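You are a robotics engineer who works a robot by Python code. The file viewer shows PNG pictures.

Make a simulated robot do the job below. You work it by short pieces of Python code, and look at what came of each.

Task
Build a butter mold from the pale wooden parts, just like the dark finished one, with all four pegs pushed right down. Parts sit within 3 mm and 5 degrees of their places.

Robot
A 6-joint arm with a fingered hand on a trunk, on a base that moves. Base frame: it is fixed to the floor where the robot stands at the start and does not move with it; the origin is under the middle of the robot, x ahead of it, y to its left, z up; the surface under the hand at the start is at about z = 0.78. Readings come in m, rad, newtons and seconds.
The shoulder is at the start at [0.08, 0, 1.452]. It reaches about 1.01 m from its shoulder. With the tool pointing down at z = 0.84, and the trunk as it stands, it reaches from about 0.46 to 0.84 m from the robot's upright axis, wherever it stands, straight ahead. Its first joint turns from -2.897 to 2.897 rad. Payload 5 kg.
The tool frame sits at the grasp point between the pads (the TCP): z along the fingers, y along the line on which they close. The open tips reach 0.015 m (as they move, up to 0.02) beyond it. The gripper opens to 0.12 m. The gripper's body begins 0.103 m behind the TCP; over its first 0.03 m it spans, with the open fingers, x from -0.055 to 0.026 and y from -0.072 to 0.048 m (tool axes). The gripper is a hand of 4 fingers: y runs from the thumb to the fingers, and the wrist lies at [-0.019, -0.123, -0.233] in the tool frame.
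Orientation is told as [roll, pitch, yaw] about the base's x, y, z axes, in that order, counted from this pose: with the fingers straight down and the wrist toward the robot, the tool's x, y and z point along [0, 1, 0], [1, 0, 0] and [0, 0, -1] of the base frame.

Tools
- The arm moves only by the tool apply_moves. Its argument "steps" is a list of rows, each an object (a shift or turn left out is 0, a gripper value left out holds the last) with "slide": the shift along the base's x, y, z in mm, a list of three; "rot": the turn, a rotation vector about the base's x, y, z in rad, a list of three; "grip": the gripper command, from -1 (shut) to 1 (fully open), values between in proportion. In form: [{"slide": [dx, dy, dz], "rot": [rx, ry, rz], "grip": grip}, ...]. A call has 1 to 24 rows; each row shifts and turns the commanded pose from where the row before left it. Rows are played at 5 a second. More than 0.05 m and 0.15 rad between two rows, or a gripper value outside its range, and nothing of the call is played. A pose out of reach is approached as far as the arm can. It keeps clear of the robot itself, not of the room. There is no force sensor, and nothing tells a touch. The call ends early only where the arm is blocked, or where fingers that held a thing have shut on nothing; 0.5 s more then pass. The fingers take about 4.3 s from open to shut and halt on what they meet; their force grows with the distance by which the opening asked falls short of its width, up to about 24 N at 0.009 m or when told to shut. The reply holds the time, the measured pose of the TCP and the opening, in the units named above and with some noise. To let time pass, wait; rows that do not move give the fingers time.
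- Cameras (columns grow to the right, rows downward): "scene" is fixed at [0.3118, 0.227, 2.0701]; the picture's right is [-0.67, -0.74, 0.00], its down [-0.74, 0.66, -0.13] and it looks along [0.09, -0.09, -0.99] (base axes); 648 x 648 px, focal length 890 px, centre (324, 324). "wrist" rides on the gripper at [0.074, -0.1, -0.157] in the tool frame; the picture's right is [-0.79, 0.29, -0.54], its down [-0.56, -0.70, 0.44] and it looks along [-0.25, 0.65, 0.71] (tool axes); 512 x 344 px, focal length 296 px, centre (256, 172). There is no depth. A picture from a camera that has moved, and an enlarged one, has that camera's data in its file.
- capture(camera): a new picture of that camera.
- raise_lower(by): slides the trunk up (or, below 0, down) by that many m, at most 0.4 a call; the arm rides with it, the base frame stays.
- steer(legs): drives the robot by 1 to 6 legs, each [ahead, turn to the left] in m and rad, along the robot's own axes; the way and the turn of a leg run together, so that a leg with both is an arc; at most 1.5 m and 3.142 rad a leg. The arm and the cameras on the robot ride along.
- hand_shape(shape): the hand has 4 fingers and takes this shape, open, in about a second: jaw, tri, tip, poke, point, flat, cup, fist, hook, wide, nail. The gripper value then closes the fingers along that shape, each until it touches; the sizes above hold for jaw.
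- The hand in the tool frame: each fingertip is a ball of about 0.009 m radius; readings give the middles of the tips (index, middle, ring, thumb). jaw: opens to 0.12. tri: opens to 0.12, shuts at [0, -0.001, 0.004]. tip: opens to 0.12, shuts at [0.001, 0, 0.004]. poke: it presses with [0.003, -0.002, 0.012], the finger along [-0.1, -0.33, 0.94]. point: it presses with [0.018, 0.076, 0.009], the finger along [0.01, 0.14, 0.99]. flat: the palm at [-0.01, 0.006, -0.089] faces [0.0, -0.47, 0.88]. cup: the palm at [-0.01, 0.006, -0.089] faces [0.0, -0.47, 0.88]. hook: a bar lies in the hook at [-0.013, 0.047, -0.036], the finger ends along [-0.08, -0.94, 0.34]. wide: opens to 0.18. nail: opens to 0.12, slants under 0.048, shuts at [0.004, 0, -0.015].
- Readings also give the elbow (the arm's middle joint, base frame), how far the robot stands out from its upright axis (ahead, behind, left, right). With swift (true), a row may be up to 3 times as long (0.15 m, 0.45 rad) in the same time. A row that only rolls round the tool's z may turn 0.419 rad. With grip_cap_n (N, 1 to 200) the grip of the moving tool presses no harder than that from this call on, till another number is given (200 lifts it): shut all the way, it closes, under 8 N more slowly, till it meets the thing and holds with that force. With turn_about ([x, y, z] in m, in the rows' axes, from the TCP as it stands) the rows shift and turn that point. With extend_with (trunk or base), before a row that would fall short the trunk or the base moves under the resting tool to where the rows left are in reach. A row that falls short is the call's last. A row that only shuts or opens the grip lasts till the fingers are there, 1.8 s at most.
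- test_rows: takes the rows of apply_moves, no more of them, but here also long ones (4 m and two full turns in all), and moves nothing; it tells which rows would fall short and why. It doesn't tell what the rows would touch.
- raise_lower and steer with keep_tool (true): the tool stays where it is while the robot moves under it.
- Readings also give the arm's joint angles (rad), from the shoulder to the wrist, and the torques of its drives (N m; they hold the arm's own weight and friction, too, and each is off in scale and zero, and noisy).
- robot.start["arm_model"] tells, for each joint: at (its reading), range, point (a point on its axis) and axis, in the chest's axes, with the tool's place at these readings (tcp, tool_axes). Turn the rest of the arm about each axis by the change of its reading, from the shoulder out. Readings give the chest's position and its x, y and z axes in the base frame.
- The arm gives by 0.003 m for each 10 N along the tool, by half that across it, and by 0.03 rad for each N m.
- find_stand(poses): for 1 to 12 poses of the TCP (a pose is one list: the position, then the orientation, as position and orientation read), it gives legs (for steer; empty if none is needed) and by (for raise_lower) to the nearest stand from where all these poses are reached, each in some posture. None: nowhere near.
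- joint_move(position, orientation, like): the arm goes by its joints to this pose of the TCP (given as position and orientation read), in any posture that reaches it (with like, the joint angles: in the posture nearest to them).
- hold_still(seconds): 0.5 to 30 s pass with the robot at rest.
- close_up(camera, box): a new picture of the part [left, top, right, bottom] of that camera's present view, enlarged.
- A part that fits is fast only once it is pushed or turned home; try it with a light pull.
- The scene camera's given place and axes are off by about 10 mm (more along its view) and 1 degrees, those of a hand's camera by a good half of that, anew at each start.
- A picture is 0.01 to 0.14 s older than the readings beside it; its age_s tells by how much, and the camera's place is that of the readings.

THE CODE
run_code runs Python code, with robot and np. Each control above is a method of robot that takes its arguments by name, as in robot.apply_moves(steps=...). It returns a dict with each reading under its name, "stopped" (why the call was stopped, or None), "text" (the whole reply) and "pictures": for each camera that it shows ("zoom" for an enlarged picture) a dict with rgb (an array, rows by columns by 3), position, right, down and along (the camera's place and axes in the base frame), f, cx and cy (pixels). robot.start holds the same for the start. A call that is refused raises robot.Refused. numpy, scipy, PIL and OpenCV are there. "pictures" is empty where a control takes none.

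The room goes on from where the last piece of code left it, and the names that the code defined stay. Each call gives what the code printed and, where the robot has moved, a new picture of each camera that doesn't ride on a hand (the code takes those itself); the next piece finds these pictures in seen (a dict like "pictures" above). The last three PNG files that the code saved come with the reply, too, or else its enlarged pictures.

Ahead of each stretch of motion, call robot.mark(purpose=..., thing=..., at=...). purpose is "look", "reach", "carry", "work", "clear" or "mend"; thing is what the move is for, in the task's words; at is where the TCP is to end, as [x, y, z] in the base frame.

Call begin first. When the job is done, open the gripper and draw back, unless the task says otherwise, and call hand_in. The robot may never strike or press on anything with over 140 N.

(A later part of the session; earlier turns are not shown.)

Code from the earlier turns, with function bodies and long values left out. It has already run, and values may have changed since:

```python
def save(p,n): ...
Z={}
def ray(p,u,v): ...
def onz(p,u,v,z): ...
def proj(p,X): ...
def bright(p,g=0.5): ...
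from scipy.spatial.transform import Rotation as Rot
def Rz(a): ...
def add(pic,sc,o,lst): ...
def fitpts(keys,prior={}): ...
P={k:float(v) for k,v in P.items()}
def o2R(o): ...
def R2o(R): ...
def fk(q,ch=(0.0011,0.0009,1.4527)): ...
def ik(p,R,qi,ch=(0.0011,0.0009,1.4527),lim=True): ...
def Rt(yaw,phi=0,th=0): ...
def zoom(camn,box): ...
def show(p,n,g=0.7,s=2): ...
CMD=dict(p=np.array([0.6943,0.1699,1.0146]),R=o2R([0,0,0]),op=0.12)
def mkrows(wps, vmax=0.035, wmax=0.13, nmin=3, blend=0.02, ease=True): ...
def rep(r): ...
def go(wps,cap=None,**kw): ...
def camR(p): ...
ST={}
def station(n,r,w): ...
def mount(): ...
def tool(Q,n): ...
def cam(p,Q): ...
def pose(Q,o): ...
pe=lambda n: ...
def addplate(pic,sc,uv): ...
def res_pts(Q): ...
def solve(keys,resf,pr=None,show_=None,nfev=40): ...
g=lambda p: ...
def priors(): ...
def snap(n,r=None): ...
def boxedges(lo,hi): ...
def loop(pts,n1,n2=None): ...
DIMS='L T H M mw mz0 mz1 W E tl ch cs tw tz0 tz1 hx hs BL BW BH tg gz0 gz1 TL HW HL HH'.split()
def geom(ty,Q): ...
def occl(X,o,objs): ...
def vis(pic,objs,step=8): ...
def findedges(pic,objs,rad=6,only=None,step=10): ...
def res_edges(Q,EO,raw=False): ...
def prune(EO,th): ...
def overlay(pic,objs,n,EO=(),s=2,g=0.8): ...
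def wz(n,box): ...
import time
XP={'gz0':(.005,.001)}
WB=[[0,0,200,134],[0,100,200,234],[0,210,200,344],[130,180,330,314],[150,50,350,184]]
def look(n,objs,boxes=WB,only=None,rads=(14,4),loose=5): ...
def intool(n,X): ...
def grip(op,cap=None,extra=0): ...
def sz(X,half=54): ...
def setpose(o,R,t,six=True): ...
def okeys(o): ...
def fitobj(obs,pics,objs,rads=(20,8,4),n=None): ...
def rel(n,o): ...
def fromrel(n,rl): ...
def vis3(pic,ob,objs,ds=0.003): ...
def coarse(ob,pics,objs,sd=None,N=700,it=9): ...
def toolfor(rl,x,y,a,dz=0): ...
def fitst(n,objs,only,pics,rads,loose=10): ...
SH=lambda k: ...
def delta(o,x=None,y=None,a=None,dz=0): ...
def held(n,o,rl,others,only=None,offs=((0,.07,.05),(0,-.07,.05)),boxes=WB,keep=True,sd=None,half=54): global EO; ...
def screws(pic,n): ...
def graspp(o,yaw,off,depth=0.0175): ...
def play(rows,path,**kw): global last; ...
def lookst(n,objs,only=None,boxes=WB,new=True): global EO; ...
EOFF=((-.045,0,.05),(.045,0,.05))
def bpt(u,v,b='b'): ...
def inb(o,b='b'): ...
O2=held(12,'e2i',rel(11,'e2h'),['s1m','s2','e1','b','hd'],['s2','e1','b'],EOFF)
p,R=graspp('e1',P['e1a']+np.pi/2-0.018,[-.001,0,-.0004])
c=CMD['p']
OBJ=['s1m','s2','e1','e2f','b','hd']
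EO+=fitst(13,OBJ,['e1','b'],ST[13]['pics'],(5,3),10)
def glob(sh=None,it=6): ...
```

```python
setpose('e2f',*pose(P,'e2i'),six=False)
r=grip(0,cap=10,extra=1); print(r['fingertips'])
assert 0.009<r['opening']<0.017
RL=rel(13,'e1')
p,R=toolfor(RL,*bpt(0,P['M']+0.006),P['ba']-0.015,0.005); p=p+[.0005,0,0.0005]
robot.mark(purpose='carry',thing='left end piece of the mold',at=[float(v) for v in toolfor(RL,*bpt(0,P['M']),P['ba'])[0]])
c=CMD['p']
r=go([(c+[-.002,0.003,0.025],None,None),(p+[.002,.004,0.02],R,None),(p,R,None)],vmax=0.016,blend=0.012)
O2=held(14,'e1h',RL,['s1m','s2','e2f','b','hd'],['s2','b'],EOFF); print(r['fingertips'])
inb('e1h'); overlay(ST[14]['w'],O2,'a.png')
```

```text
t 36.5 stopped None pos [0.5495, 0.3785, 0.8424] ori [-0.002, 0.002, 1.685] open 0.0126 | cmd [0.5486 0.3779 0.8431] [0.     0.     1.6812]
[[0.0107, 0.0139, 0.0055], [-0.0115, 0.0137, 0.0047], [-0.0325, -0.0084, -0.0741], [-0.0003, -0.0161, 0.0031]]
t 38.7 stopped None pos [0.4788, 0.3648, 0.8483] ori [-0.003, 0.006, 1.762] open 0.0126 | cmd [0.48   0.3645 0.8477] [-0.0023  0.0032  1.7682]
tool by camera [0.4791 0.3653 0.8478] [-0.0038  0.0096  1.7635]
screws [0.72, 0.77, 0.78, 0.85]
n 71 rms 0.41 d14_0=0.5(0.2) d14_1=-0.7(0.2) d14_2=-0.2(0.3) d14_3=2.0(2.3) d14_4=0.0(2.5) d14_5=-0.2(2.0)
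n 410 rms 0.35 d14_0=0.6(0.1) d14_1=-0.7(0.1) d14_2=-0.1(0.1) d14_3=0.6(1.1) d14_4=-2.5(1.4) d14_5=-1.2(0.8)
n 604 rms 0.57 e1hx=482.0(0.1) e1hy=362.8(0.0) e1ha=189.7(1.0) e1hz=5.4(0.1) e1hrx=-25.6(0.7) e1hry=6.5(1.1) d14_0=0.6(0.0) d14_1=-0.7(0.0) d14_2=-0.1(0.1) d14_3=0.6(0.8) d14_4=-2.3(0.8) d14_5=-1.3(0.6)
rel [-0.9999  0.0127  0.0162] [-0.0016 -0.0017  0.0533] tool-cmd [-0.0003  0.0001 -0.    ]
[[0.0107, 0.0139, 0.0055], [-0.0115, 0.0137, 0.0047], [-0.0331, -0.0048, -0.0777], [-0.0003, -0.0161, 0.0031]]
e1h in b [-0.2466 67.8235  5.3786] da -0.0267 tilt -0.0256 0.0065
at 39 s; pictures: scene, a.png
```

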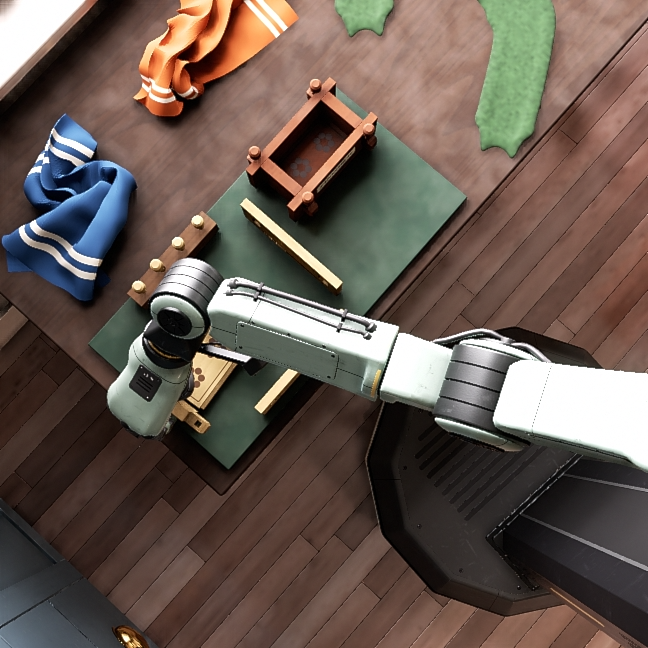

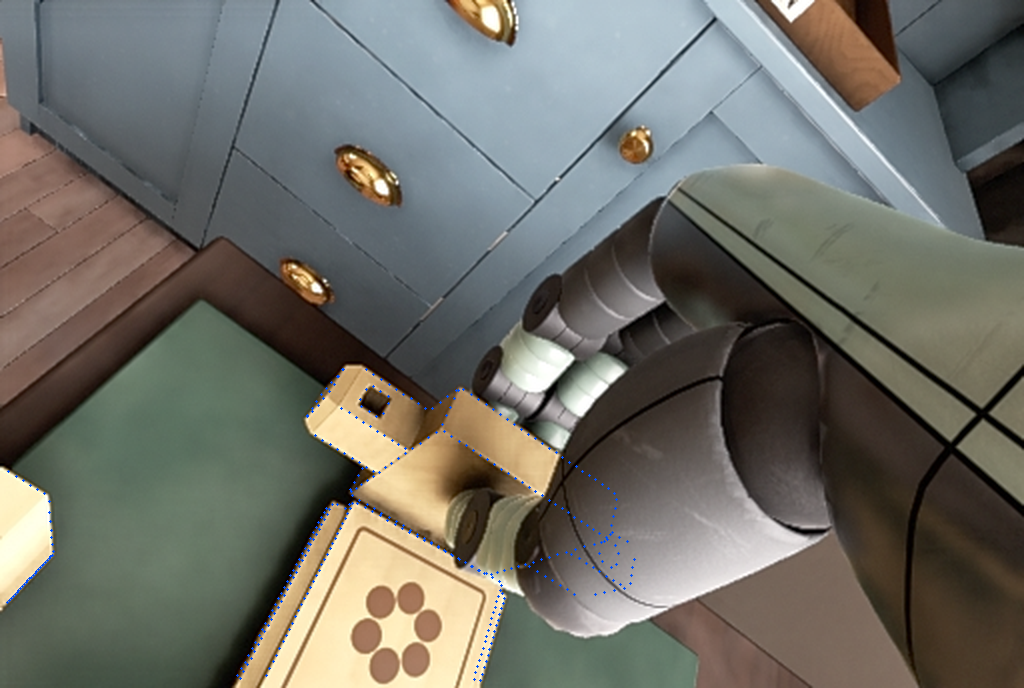

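```python
p,R=delta('e1h',*bpt(-0.0003,P['M']+0.0001),P['ba'],-0.0003)
r=go([(p+[0,0,.002],R,None),(p,R,None)],vmax=0.004,blend=0.001)
O2=held(15,'e1i',rel(14,'e1h'),['s1m','s2','e2f','b','hd'],['s2','b'],EOFF); inb('e1i')
overlay(ST[15]['pics'][3],O2,'a.png')
```

```text
t 39.9 stopped None pos [0.4804, 0.3586, 0.8417] ori [-0.013, -0.02, 1.794] open 0.0126 | cmd [0.4808 0.3586 0.8421] [-0.009  -0.0224  1.7949]
tool by camera [0.4791 0.3584 0.8425] [-0.0121 -0.0175  1.7947]
screws [0.78, 0.78, 0.84, 0.87]
n 80 rms 0.22 d15_0=1.2(0.2) d15_1=0.1(0.2) d15_2=-0.8(0.3) d15_3=0.6(2.3) d15_4=-0.1(2.4) d15_5=-2.6(2.0)
n 467 rms 0.35 d15_0=1.2(0.1) d15_1=0.2(0.1) d15_2=-0.7(0.1) d15_3=0.0(0.9) d15_4=-1.9(1.0) d15_5=-2.6(0.8)
n 623 rms 0.62 e1ix=482.5(0.1) e1iy=358.1(0.1) e1ia=219.6(1.3) e1iz=-0.4(0.1) e1irx=-2.3(1.3) e1iry=2.6(1.2) d15_0=1.2(0.0) d15_1=0.2(0.0) d15_2=-0.7(0.1) d15_3=-0.3(0.7) d15_4=-1.4(0.7) d15_5=-2.3(0.6)
rel [-0.9999  0.0159  0.0192] [-0.0014 -0.0018  0.0531] tool-cmd [-0.0005 -0.     -0.0003]
e1i in b [-0.6961 63.1194 -0.3767] da 0.0032 tilt -0.0023 0.0026
at 40 s; pictures: scene, a.png
```

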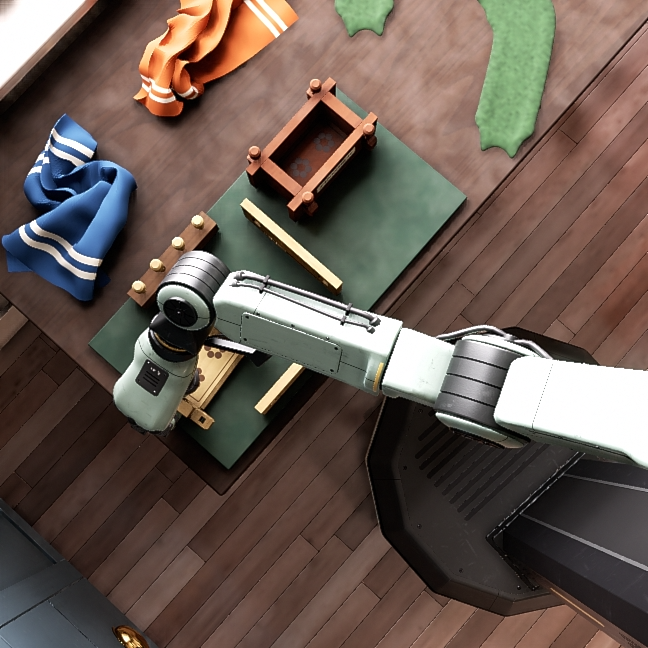

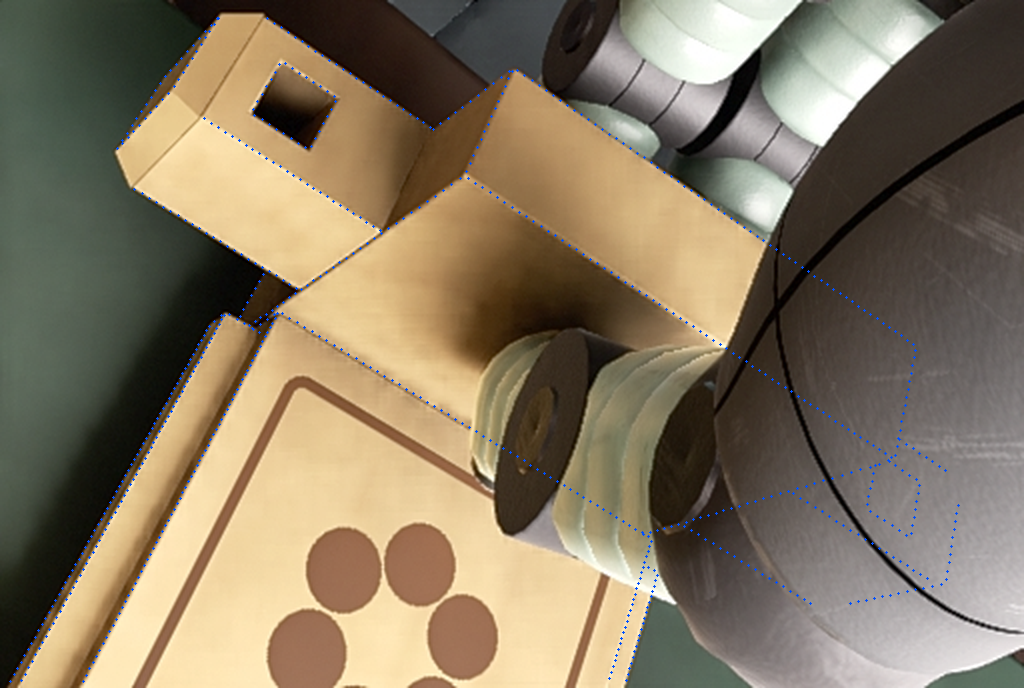

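```python
robot.mark(purpose='clear',thing='left end piece of the mold',at=[float(v) for v in CMD['p']+[0,0,.045]])
r=grip(0.028)
p,R=graspp('s2',P['s2a']-0.015,[-.001,0,-.0006],0.02); c=CMD['p']
robot.mark(purpose='reach',thing='near long side of the mold',at=[float(v) for v in p])
r=go([(c+[0,0,.05],None,None),((c+p)/2+[0,0,.065],0.95,None),(p+[0,0,.052],R,None),(p,R,None)],vmax=0.022,wmax=0.14,blend=0.015)
setpose('e1f',*pose(P,'e1i'),six=False)
OBJ=['s1m','s2','e1f','e2f','b','hd']
w=snap(16)
sp=[sz(np.r_[bpt(u,v),0.84]) for u in(-.03,.03) for v in(-.063,.063)]
EO+=fitobj(['e1f','e2f'],sp,OBJ,(6,4))
lookst(16,OBJ,['s2','b','e1f','e2f'],new=False); print(intool(16,pose(P,'s2')[1]+[0,0,P['H']])); inb('e1f'); inb('e2f')
overlay(ST[16]['w'],OBJ,'a.png')
```

```text
t 41.3 stopped None pos [0.4804, 0.3585, 0.8413] ori [-0.012, -0.017, 1.794] open 0.0284 | cmd [0.4808 0.3586 0.8421] [-0.009  -0.0224  1.7949]
t 45.5 stopped None pos [0.4065, 0.1934, 0.8386] ori [0.001, 0.001, 0.111] open 0.0282 | cmd [0.407  0.1955 0.8395] [0.     0.     0.1078]
tool by camera [0.4055 0.1932 0.8397] [-0.0011  0.0025  0.1097]
n 553 rms 0.70 e1fx=482.7(0.0) e1fy=358.2(0.0) e1fa=221.2(0.3) e2fx=510.0(0.0) e2fy=234.5(0.0) e2fa=202.5(0.4)
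screws [0.9, 0.91, 0.94, 0.95]
n 237 rms 0.69 d16_0=1.2(0.1) d16_1=1.4(0.1) d16_2=-0.7(0.2) d16_3=0.3(1.1) d16_4=1.0(1.4) d16_5=0.6(0.7)
n 890 rms 0.53 d16_0=1.1(0.0) d16_1=1.4(0.0) d16_2=-0.6(0.1) d16_3=0.4(0.4) d16_4=0.1(0.4) d16_5=0.8(0.2)
tool [0.4065 0.1947 0.8391] [-0.0007  0.0026  0.1104] tool-cmd [-0.0005 -0.0008 -0.0004] [-0.0007  0.0026  0.0027]
[ 0.0008 -0.002  -0.0198]
e1f in b [-0.5814 63.1579  0.    ] da 0.0048 tilt 0 0
e2f in b [ -0.4094 -63.5375   0.    ] da -0.0139 tilt 0 0
at 46 s; pictures: scene, a.png
```

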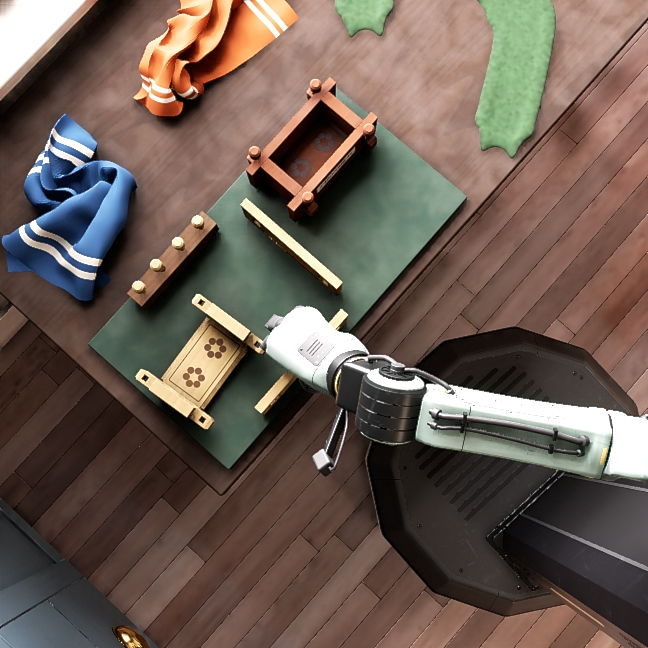

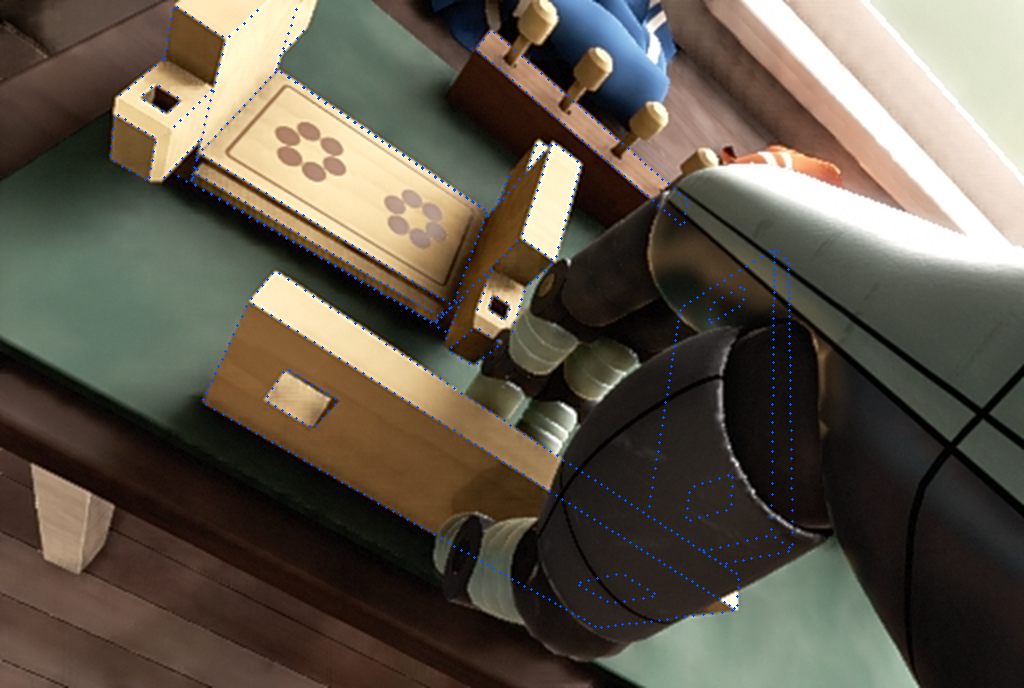

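```python
r=grip(0,cap=10,extra=1); print(r['fingertips'])
assert 0.005<r['opening']<0.014
RL=rel(16,'s2')
p,R=toolfor(RL,*bpt(-0.074,0),P['ba']-0.01,0.004); p=p+[.0005,0.0008,0.0005]
robot.mark(purpose='carry',thing='near long side of the mold',at=[float(v) for v in toolfor(RL,*bpt(-.038,0),P['ba'])[0]])
c=CMD['p']
r=go([(c+[-.002,0,0.034],None,None),(p+[-.006,-.002,0.03],R,None),(p,R,None)],vmax=0.018,blend=0.012)
OT=['s1m','e1f','e2f','b','hd']
O2=held(17,'s2h',RL,OT,['e1f','e2f','b']); print(r['fingertips'])
inb('s2h'); overlay(ST[17]['w'],O2,'a.png')
```

```text
t 47.4 stopped None pos [0.4065, 0.1933, 0.8386] ori [0.001, 0.001, 0.111] open 0.0082 | cmd [0.407  0.1955 0.8395] [0.     0.     0.1078]
[[0.0119, 0.0096, 0.0047], [-0.0108, 0.0107, 0.0044], [-0.0324, -0.0069, -0.0734], [0.0, -0.0159, 0.0036]]
t 50.1 stopped None pos [0.4266, 0.2793, 0.8434] ori [0.001, 0.006, 0.193] open 0.0075 | cmd [0.427  0.2811 0.8436] [-0.0007  0.0026  0.1941]
tool by camera [0.427  0.2799 0.8443] [0.0003 0.0059 0.1883]
screws [0.88, 0.91, 0.9, 0.94]
n 29 rms 1.53 d17_0=-0.4(0.6) d17_1=0.8(0.2) d17_2=-0.7(0.7) d17_3=-1.8(3.4) d17_4=-0.4(3.0) d17_5=4.3(2.9)
n 102 rms 0.54 d17_0=-0.2(0.2) d17_1=0.6(0.0) d17_2=-0.7(0.3) d17_3=-4.9(1.9) d17_4=-0.8(1.7) d17_5=6.3(1.3)
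n 655 rms 0.58 s2hx=423.6(0.0) s2hy=280.3(0.1) s2ha=210.7(0.3) s2hz=4.1(0.1) s2hrx=-6.3(1.5) s2hry=15.3(0.7) d17_0=-0.2(0.1) d17_1=0.7(0.0) d17_2=-1.1(0.1) d17_3=-2.6(1.5) d17_4=-0.6(0.5) d17_5=2.5(0.5)
rel [0.0198 0.0096 0.004 ] [ 0.0005 -0.0029  0.05  ] tool-cmd [-0.0002 -0.0005 -0.0004]
[[0.0111, 0.0107, 0.0047], [-0.0108, 0.0107, 0.0044], [-0.0336, -0.0059, -0.0772], [0.0, -0.0159, 0.0036]]
s2h in b [-74.9608  -0.2226   4.0962] da -0.0057 tilt -0.0063 0.0153
at 50 s; pictures: scene, a.png
```

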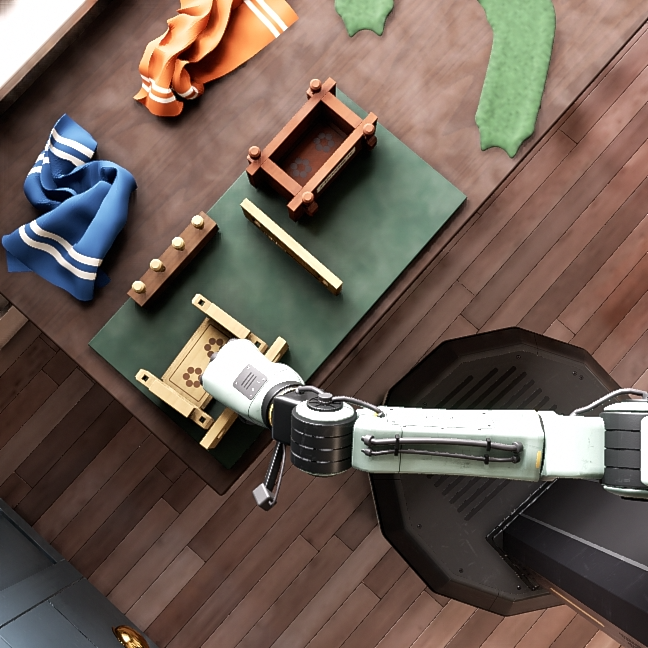

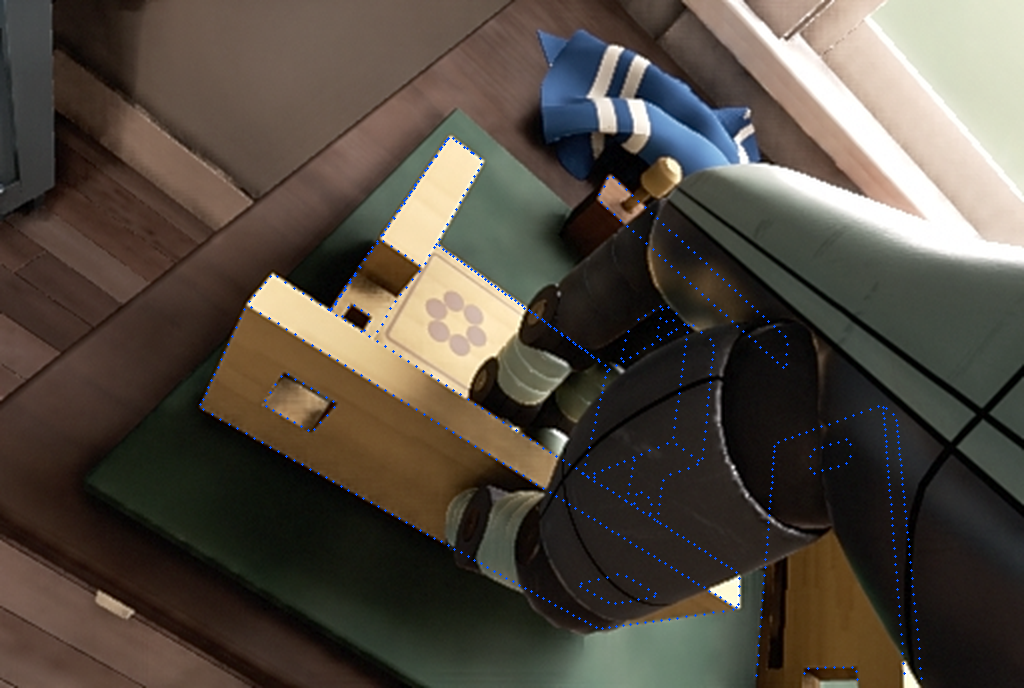

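```python
p,R=delta('s2h',*bpt(-0.067,0.0001),P['ba'],0.0001)
r=go([(np.r_[(p[:2]+CMD['p'][:2])/2,p[2]+.0005],R,None),(p,R,None)],vmax=0.004,blend=0.001)
O2=held(18,'s2i',rel(17,'s2h'),OT,['e1f','e2f','b','hd']); inb('s2i')
overlay(ST[18]['sp'][0],O2,'a.png',s=1.5); overlay(ST[18]['sp'][1],O2,'b.png',s=1.5)
```

```text
t 51.4 stopped None pos [0.4331, 0.2814, 0.8391] ori [0.003, -0.014, 0.2] open 0.0075 | cmd [0.4341 0.2826 0.8396] [ 0.0058 -0.0126  0.1997]
tool by camera [0.4334 0.2813 0.8394] [ 0.0024 -0.0136  0.2005]
screws [0.89, 0.92, 0.94, 0.91]
n 34 rms 0.52 d18_0=0.2(0.5) d18_1=0.9(0.2) d18_2=-0.2(0.6) d18_3=-2.1(3.3) d18_4=0.7(2.0) d18_5=-1.2(2.2)
n 112 rms 0.69 d18_0=0.1(0.2) d18_1=0.8(0.1) d18_2=-0.2(0.3) d18_3=-2.5(2.0) d18_4=0.8(1.0) d18_5=-1.3(0.7)
n 649 rms 0.56 s2ix=431.2(0.0) s2iy=282.3(0.1) s2ia=221.4(0.3) s2iz=-0.0(0.1) s2irx=1.2(1.2) s2iry=-1.2(0.7) d18_0=0.3(0.1) d18_1=0.8(0.0) d18_2=-0.4(0.1) d18_3=-1.3(1.2) d18_4=0.0(0.5) d18_5=-0.9(0.5)
rel [ 0.0217  0.0122 -0.0004] [ 0.0007 -0.0031  0.0499] tool-cmd [-0.0004 -0.0006 -0.0006]
s2i in b [-67.1716   0.1096  -0.0331] da 0.005 tilt 0.0012 -0.0012
at 51 s; pictures: scene, a.png, b.png
```

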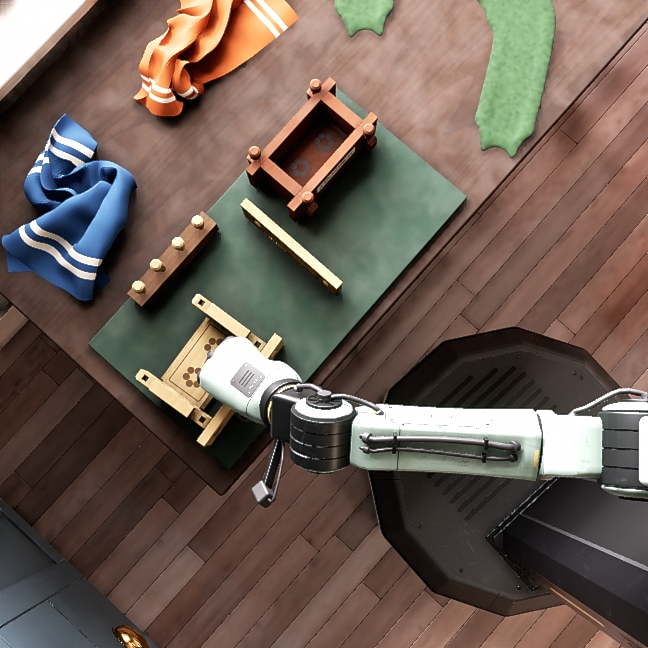

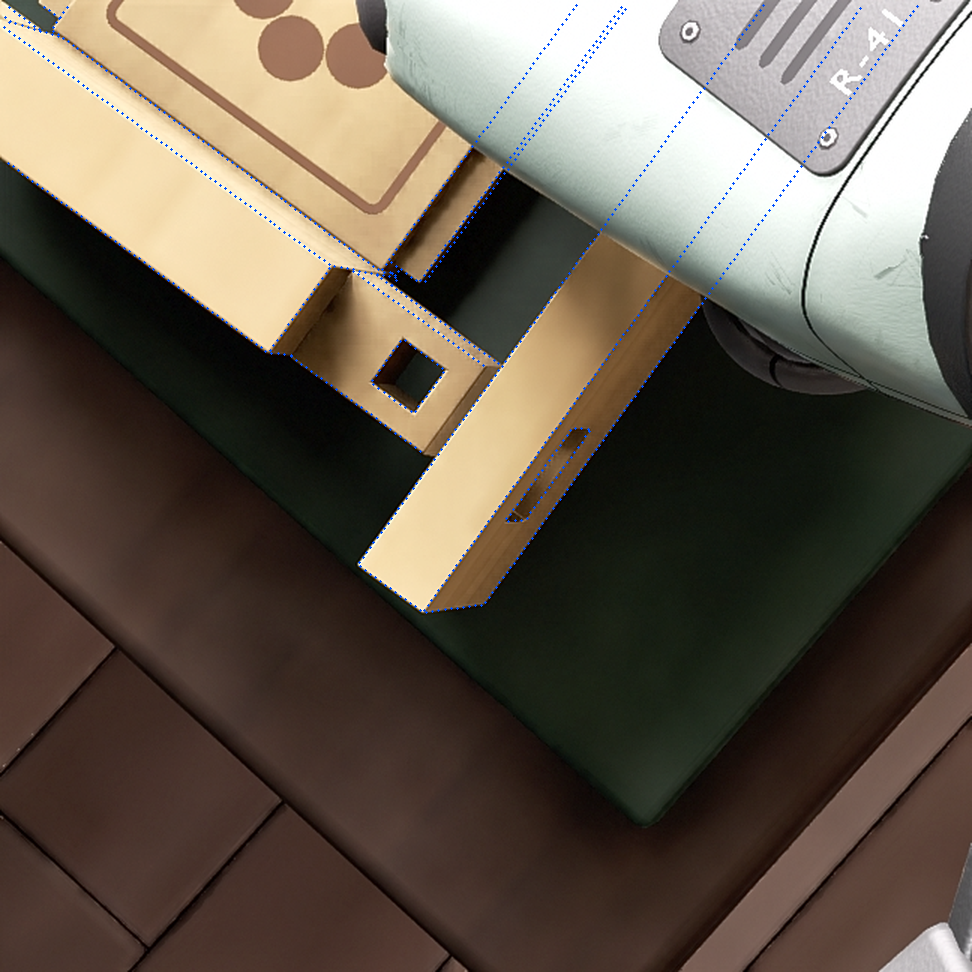

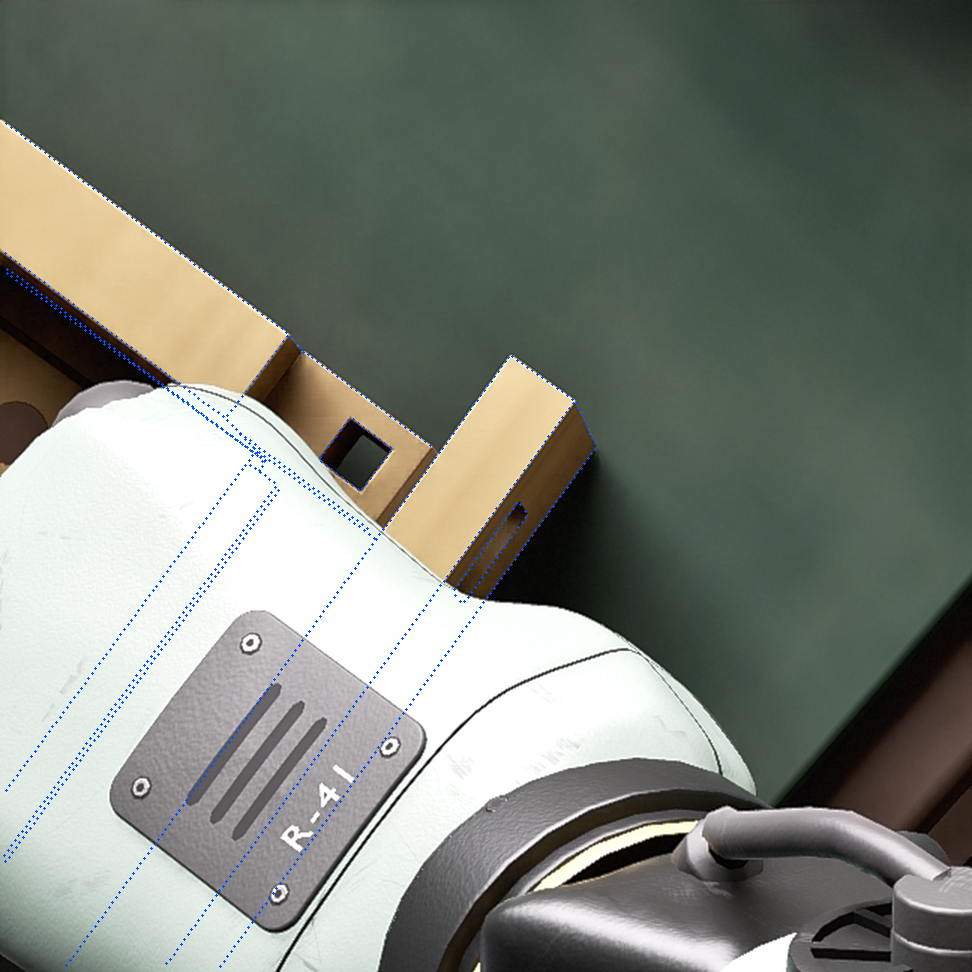

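```python
robot.mark(purpose='work',thing='near long side onto the tenons',at=[float(v) for v in delta('s2i',*bpt(-0.038,0),P['ba'])[0]])
p,R=delta('s2i',*bpt(-0.045,0.0),P['ba']+0.003,0.0001)
r=go([(p,R,None)],vmax=0.003,blend=0.001)
O2=held(19,'s2j',rel(18,'s2i'),OT,['e1f','e2f','b','hd'],keep=False); inb('s2j')
overlay(ST[19]['sp'][0],O2,'a.png',s=1.5); overlay(ST[19]['sp'][1],O2,'b.png',s=1.5)
```

```text
t 53.6 stopped None pos [0.4553, 0.2869, 0.8397] ori [0.003, -0.014, 0.198] open 0.0075 | cmd [0.4558 0.2874 0.8398] [ 0.0045 -0.0115  0.1977]
tool by camera [0.4538 0.2866 0.8393] [ 0.0015 -0.0126  0.2013]
screws [0.91, 0.92, 0.94, 0.93]
n 39 rms 1.49 d19_0=1.2(0.3) d19_1=0.4(0.2) d19_2=0.5(0.5) d19_3=-4.0(4.6) d19_4=1.2(2.0) d19_5=-0.2(2.1)
n 173 rms 1.24 d19_0=1.6(0.1) d19_1=0.0(0.0) d19_2=0.8(0.1) d19_3=-10.7(1.5) d19_4=-0.1(0.8) d19_5=2.7(0.6)
n 632 rms 1.22 s2jx=451.9(0.1) s2jy=286.1(0.1) s2ja=220.7(0.5) s2jz=1.3(0.1) s2jrx=-15.1(1.8) s2jry=16.6(0.8) d19_0=1.4(0.1) d19_1=0.2(0.0) d19_2=0.9(0.1) d19_3=-11.5(1.6) d19_4=-0.1(0.6) d19_5=1.0(0.6)
rel [0.0183 0.0268 0.0051] [ 0.0005 -0.0038  0.0497] tool-cmd [-0.0006 -0.0006  0.0004]
s2j in b [-46.0743  -0.6516   1.3012] da 0.0043 tilt -0.0151 0.0166
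at 54 s; pictures: scene, a.png, b.png
```

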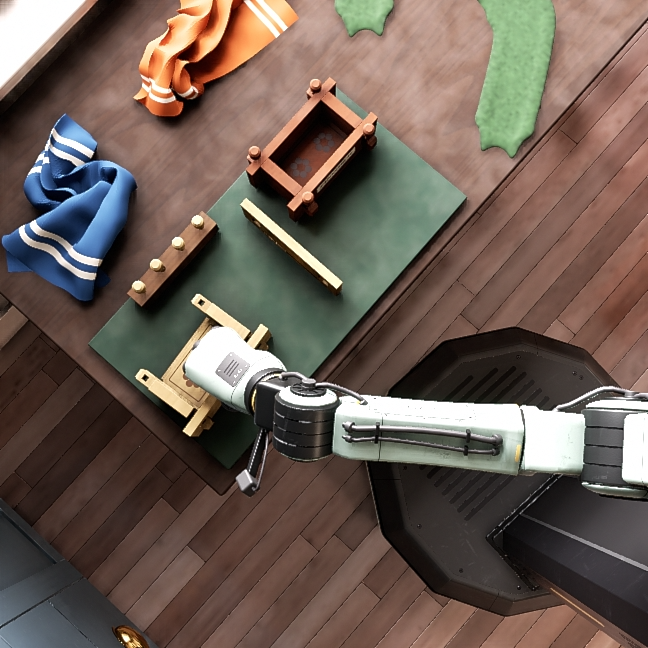

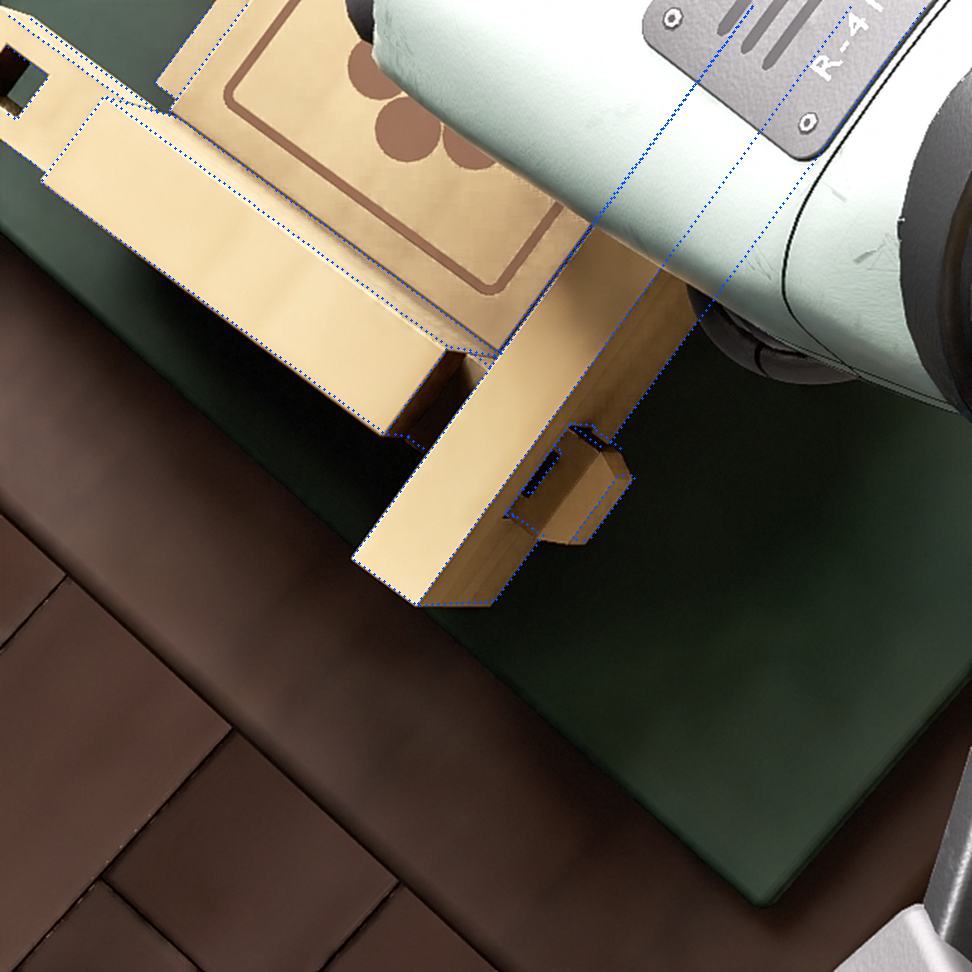

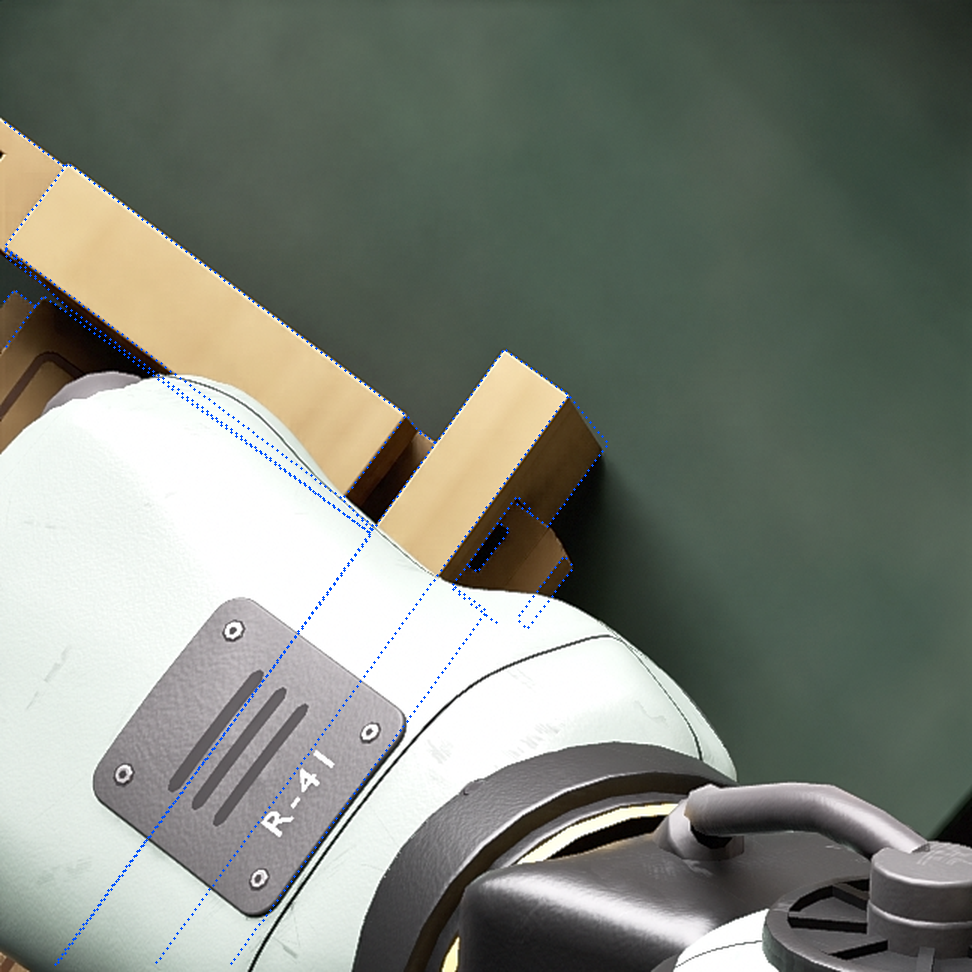

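```python
Rb,tb=pose(P,'b'); U,V=Rb[:,0],Rb[:,1]
def nudge(o,du=0,dv=0,dz=0,rv=(0,0,0)):
    to=pose(P,o)[1]; dR=Rot.from_rotvec(Rb@np.array(rv,float)).as_matrix()
    return dR@(CMD['p']-to)+to+Rb@[du,dv,dz],dR@CMD['R']
p,R=nudge('s2j',0.0083,0,0,(0,-0.012,-0.002))
r=go([(p,R,None)],vmax=0.0025,blend=0.001)
def multi(n,new,rl,fixed,boxes=WB,keep=False,extra=()):
    # new: list of (new name, old name or None for the held part)
    global EO
    w=snap(n); ps=[wz(n,b) for b in boxes]; ST[n]['pics']=ps
    for o,old in new:
        if old is None: setpose(o,*fromrel(n,rl))
        else: setpose(o,*pose(P,old),six=False)
    obs=[o for o,_ in new]; objs=obs+fixed
    try: addplate(Z[f'plate{n}'],1,screws(Z[f'plate{n}'],n))
    except Exception as e: print('no screws',e)
    sp=[sz(np.r_[bpt(u,v),0.84]) for u in(-.035,.035) for v in(-.06,.06)]+[sz(x) for x in extra]; ST[n]['sp']=sp
    for o,old in new:
        if old is not None: coarse(o,sp,objs,[.0015,.001,.012],N=300); fitobj([o],sp,objs,(5,3))
    st=[o for o,old in new if old is not None]+fixed
    fitst(n,objs,st,[w],(4,3),1.5); E=fitst(n,objs,st,ps,(4,3),1)
    for o,old in new:
        if old is None: coarse(o,[w]+sp,objs,[.002,.001,.02,.0007,.006,.015]); E=fitobj([o],ps+sp,objs,(5,3,3),n)
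    if keep: EO+=E+prune(sum([findedges(p,objs,3) for p in sp],[]),1.5)
    bb=[o for o in objs if o[0]=='b'][0]
    for o in obs: inb(o,bb if o!=bb else 'b')
    print('tool-cmd',tool(P,n)[1]-CMD['p'])
    return objs
O2=multi(20,[('s2k',None),('e1k','e1f'),('e2k','e2f'),('bk','b')],rel(19,'s2j'),['s1m','hd'])
overlay(ST[20]['w'],O2,'a.png'); overlay(ST[20]['sp'][1],O2,'b.png',s=1.5)
```

```text
t 54.9 stopped None pos [0.4635, 0.2887, 0.8399] ori [0.001, -0.027, 0.2] open 0.0075 | cmd [0.4633 0.289  0.8398] [ 0.0048 -0.0235  0.1957]
tool by camera [0.4627 0.2884 0.8396] [ 0.0008 -0.0232  0.201 ]
screws [0.9, 0.93, 0.94, 0.93]
n 233 rms 0.78 e1kx=483.2(0.0) e1ky=358.6(0.0) e1ka=213.4(0.4)
n 159 rms 0.60 e2kx=510.8(0.0) e2ky=234.7(0.0) e2ka=205.4(0.6)
n 174 rms 0.47 bkx=497.1(1.1) bky=295.2(4.9) bka=218.0(0.7)
n 52 rms 1.36 d20_0=-0.7(0.2) d20_1=0.8(0.1) d20_2=-0.7(0.4) d20_3=-0.3(2.2) d20_4=3.5(2.3) d20_5=-2.3(1.4)
n 187 rms 0.95 d20_0=-0.4(0.1) d20_1=0.7(0.0) d20_2=-0.7(0.1) d20_3=-7.0(1.1) d20_4=-0.1(0.7) d20_5=-2.2(0.5)
n 1082 rms 0.66 s2kx=459.5(0.0) s2ky=289.1(0.1) s2ka=218.4(0.3) s2kz=0.0(0.1) s2krx=-0.9(1.3) s2kry=3.9(0.7) d20_0=-0.4(0.1) d20_1=0.7(0.0) d20_2=-1.0(0.1) d20_3=-5.5(1.3) d20_4=-0.6(0.6) d20_5=-2.1(0.5)
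n 1082 rms 0.66 s2kx=459.5(0.0) s2ky=289.1(0.1) s2ka=218.4(0.3) s2kz=0.0(0.1) s2krx=-0.9(1.3) s2kry=3.9(0.7) d20_0=-0.4(0.1) d20_1=0.7(0.0) d20_2=-1.0(0.1) d20_3=-5.5(1.3) d20_4=-0.6(0.6) d20_5=-2.1(0.5)
s2k in bk [-38.0952   2.1334   0.0443] da 0.0005 tilt -0.0009 0.0039
e1k in bk [ 0.1565 64.9005  0.    ] da -0.0045 tilt 0 0
e2k in bk [  0.2826 -62.035    0.    ] da -0.0125 tilt 0 0
bk in b [ 0.0295 -1.4705  0.    ] da 0.0016 tilt 0 0
tool-cmd [-0.0009  0.     -0.0012]
at 55 s; pictures: scene, a.png, b.png
```

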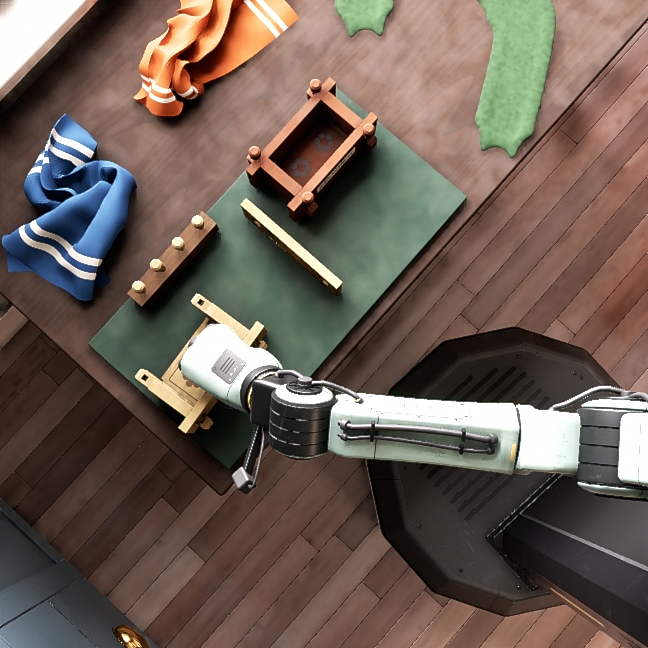

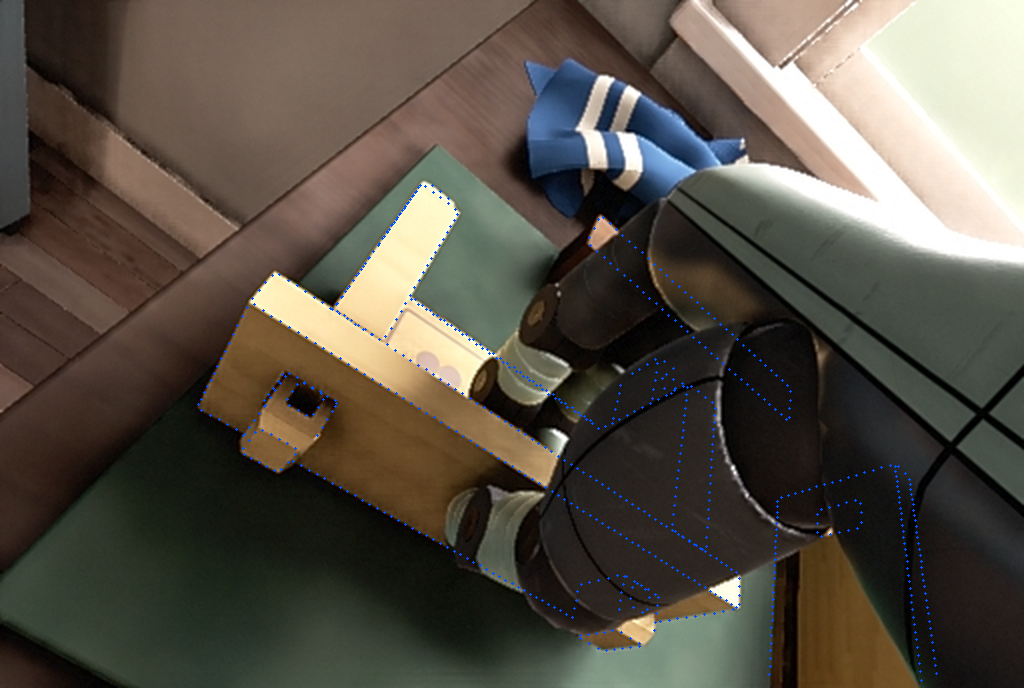

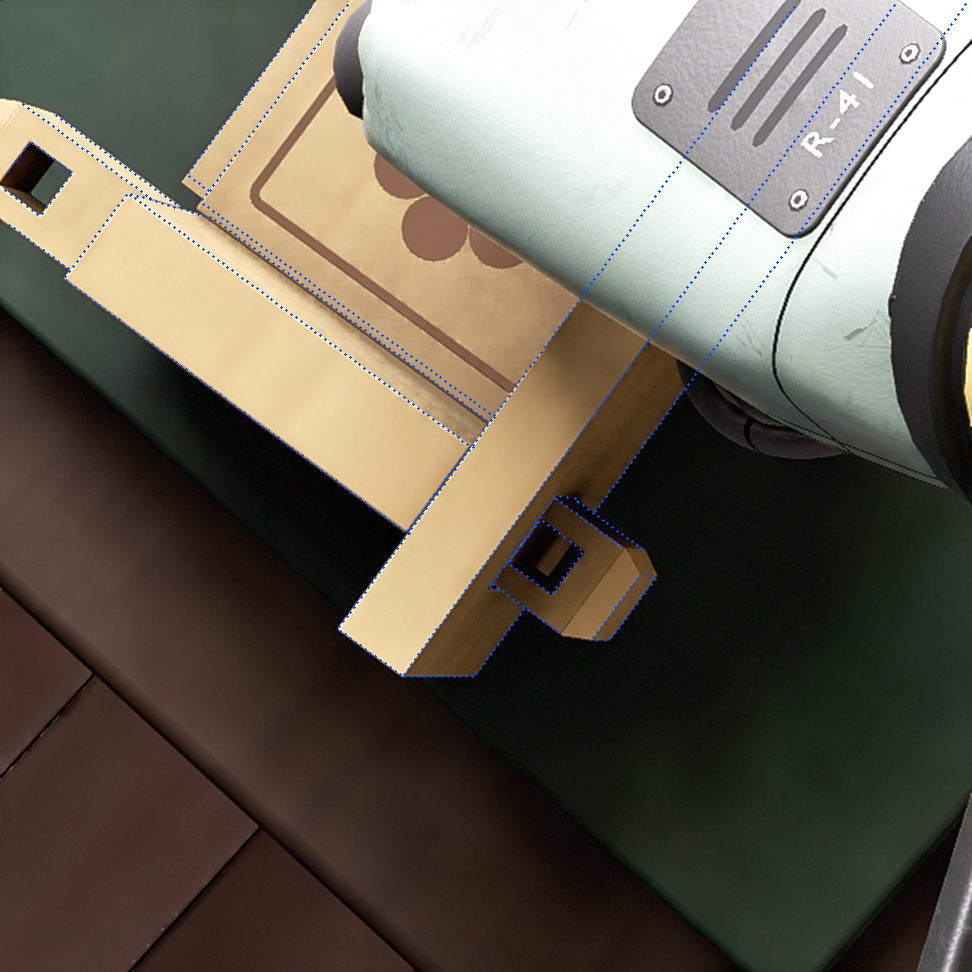

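```python
robot.mark(purpose='clear',thing='near long side of the mold',at=[float(v) for v in CMD['p']+[0,0,.045]])
r=grip(0.028)
p,R=graspp('s1m',P['s1ma']-np.pi-0.018,[-.0005,0,-.0006],0.02); c=CMD['p']
robot.mark(purpose='reach',thing='far long side of the mold',at=[float(v) for v in p])
r=go([(c+[0,0,.052],None,None),((c+p)/2+[0,0,.065],-0.65,None),(p+[0,0,.052],R,None),(p,R,None)],vmax=0.022,wmax=0.14,blend=0.015)
setpose('s2f',*pose(P,'s2k'),six=False)
OBJ=['s1m','s2f','e1k','e2k','b','hd']
w=snap(21)
lookst(21,OBJ,['s1m'],new=False); print(intool(21,pose(P,'s1m')[1]+[0,0,P['H']]))
overlay(ST[21]['w'],OBJ,'a.png')
```

```text
t 56.3 stopped None pos [0.4639, 0.2888, 0.8399] ori [0.001, -0.027, 0.198] open 0.0289 | cmd [0.4633 0.289  0.8398] [ 0.0048 -0.0235  0.1957]
t 60.6 stopped None pos [0.5346, 0.097, 0.8394] ori [-0.002, 0.002, -1.475] open 0.0289 | cmd [0.5347 0.0981 0.8395] [ 0.      0.     -1.4724]
tool by camera [0.5335 0.0972 0.8387] [-0.003   0.0016 -1.4748]
screws [0.64, 0.86, 0.75, 0.48]
n 72 rms 0.51 d21_0=0.5(0.1) d21_1=-0.0(0.2) d21_2=-0.1(0.4) d21_3=-1.3(3.0) d21_4=0.2(2.9) d21_5=-2.9(2.3)
n 261 rms 0.97 d21_0=0.8(0.0) d21_1=-0.2(0.1) d21_2=-0.5(0.2) d21_3=-1.8(1.3) d21_4=-0.4(1.6) d21_5=-1.2(1.3)
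tool [0.5342 0.0971 0.8382] [-0.0028 -0.0003 -1.476 ] tool-cmd [-0.0004 -0.0011 -0.0014] [-0.0028 -0.0003 -0.0036]
[-0.     -0.0026 -0.0208]
at 61 s; pictures: scene, a.png
```

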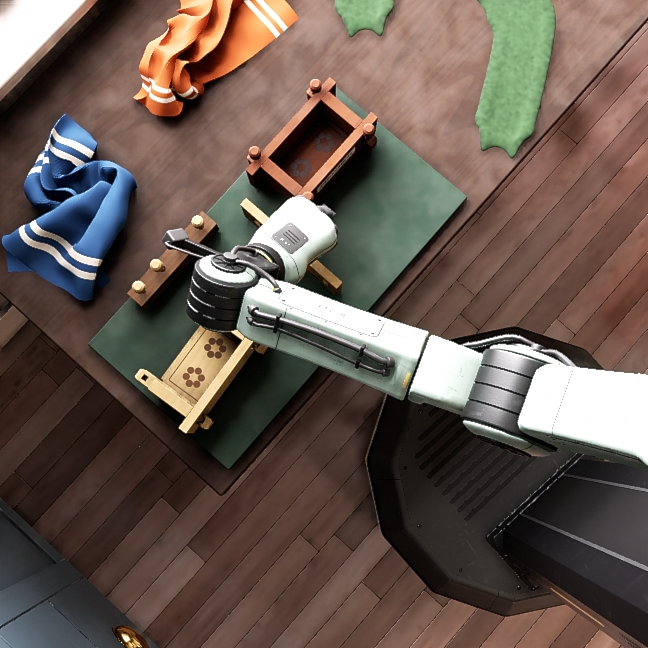

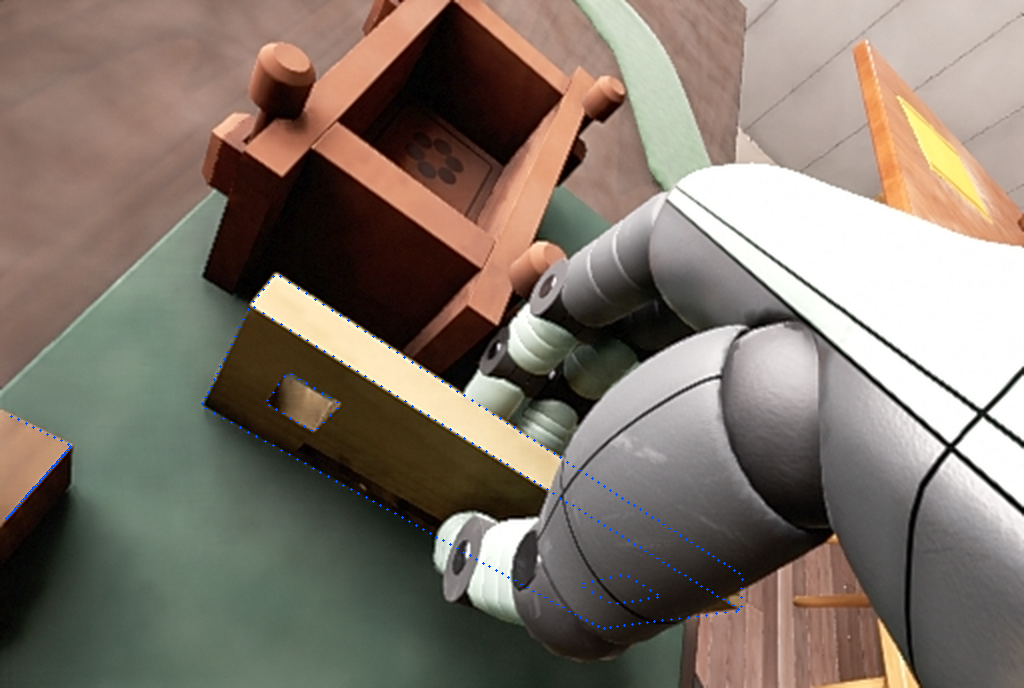

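```python
Z['dpeg']=wz(21,[80,10,220,104]); Z['dpeg2']=wz(21,[200,30,380,151]); show(Z['dpeg'],'b.png',0.6,2.5)
r=grip(0,cap=10,extra=1); print(r['fingertips'])
assert 0.005<r['opening']<0.014
RL=rel(21,'s1m')
p,R=toolfor(RL,*bpt(0.076,0),P['ba']+np.pi,0.004); p=p+[.0005,0.0008,0.001]
robot.mark(purpose='carry',thing='far long side of the mold',at=[float(v) for v in toolfor(RL,*bpt(.038,0),P['ba']+np.pi)[0]])
c=CMD['p']
r=go([(c+[0,0.002,0.055],None,None),(c+[0.004,0.03,0.094],-1.3,None),(p+[0.002,-.012,0.088],R,None),(p+[0.002,0,0.05],R,None),(p,R,None)],vmax=0.028,wmax=0.135,blend=0.018)
OT=['s2f','e1k','e2k','b','hd']
O2=held(22,'s1n',RL,OT,['e1k','s2f','b','hd'],keep=False); print(r['fingertips'])
inb('s1n'); overlay(ST[22]['w'],O2,'a.png')
```

```text
t 62.7 stopped None pos [0.5345, 0.0968, 0.8393] ori [-0.002, 0.002, -1.475] open 0.005 | cmd [0.5347 0.0981 0.8395] [ 0.      0.     -1.4724]
[[0.0118, 0.0099, 0.0053], [-0.0113, 0.0102, 0.0052], [-0.0333, -0.0084, -0.0728], [-0.0001, -0.0162, 0.0039]]
Traceback (most recent call last):
  File "code41", line 3, in <module>
    assert 0.005<r['opening']<0.014
           ^^^^^^^^^^^^^^^^^^^^^^^^
AssertionError
at 63 s; pictures: scene, b.png
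```

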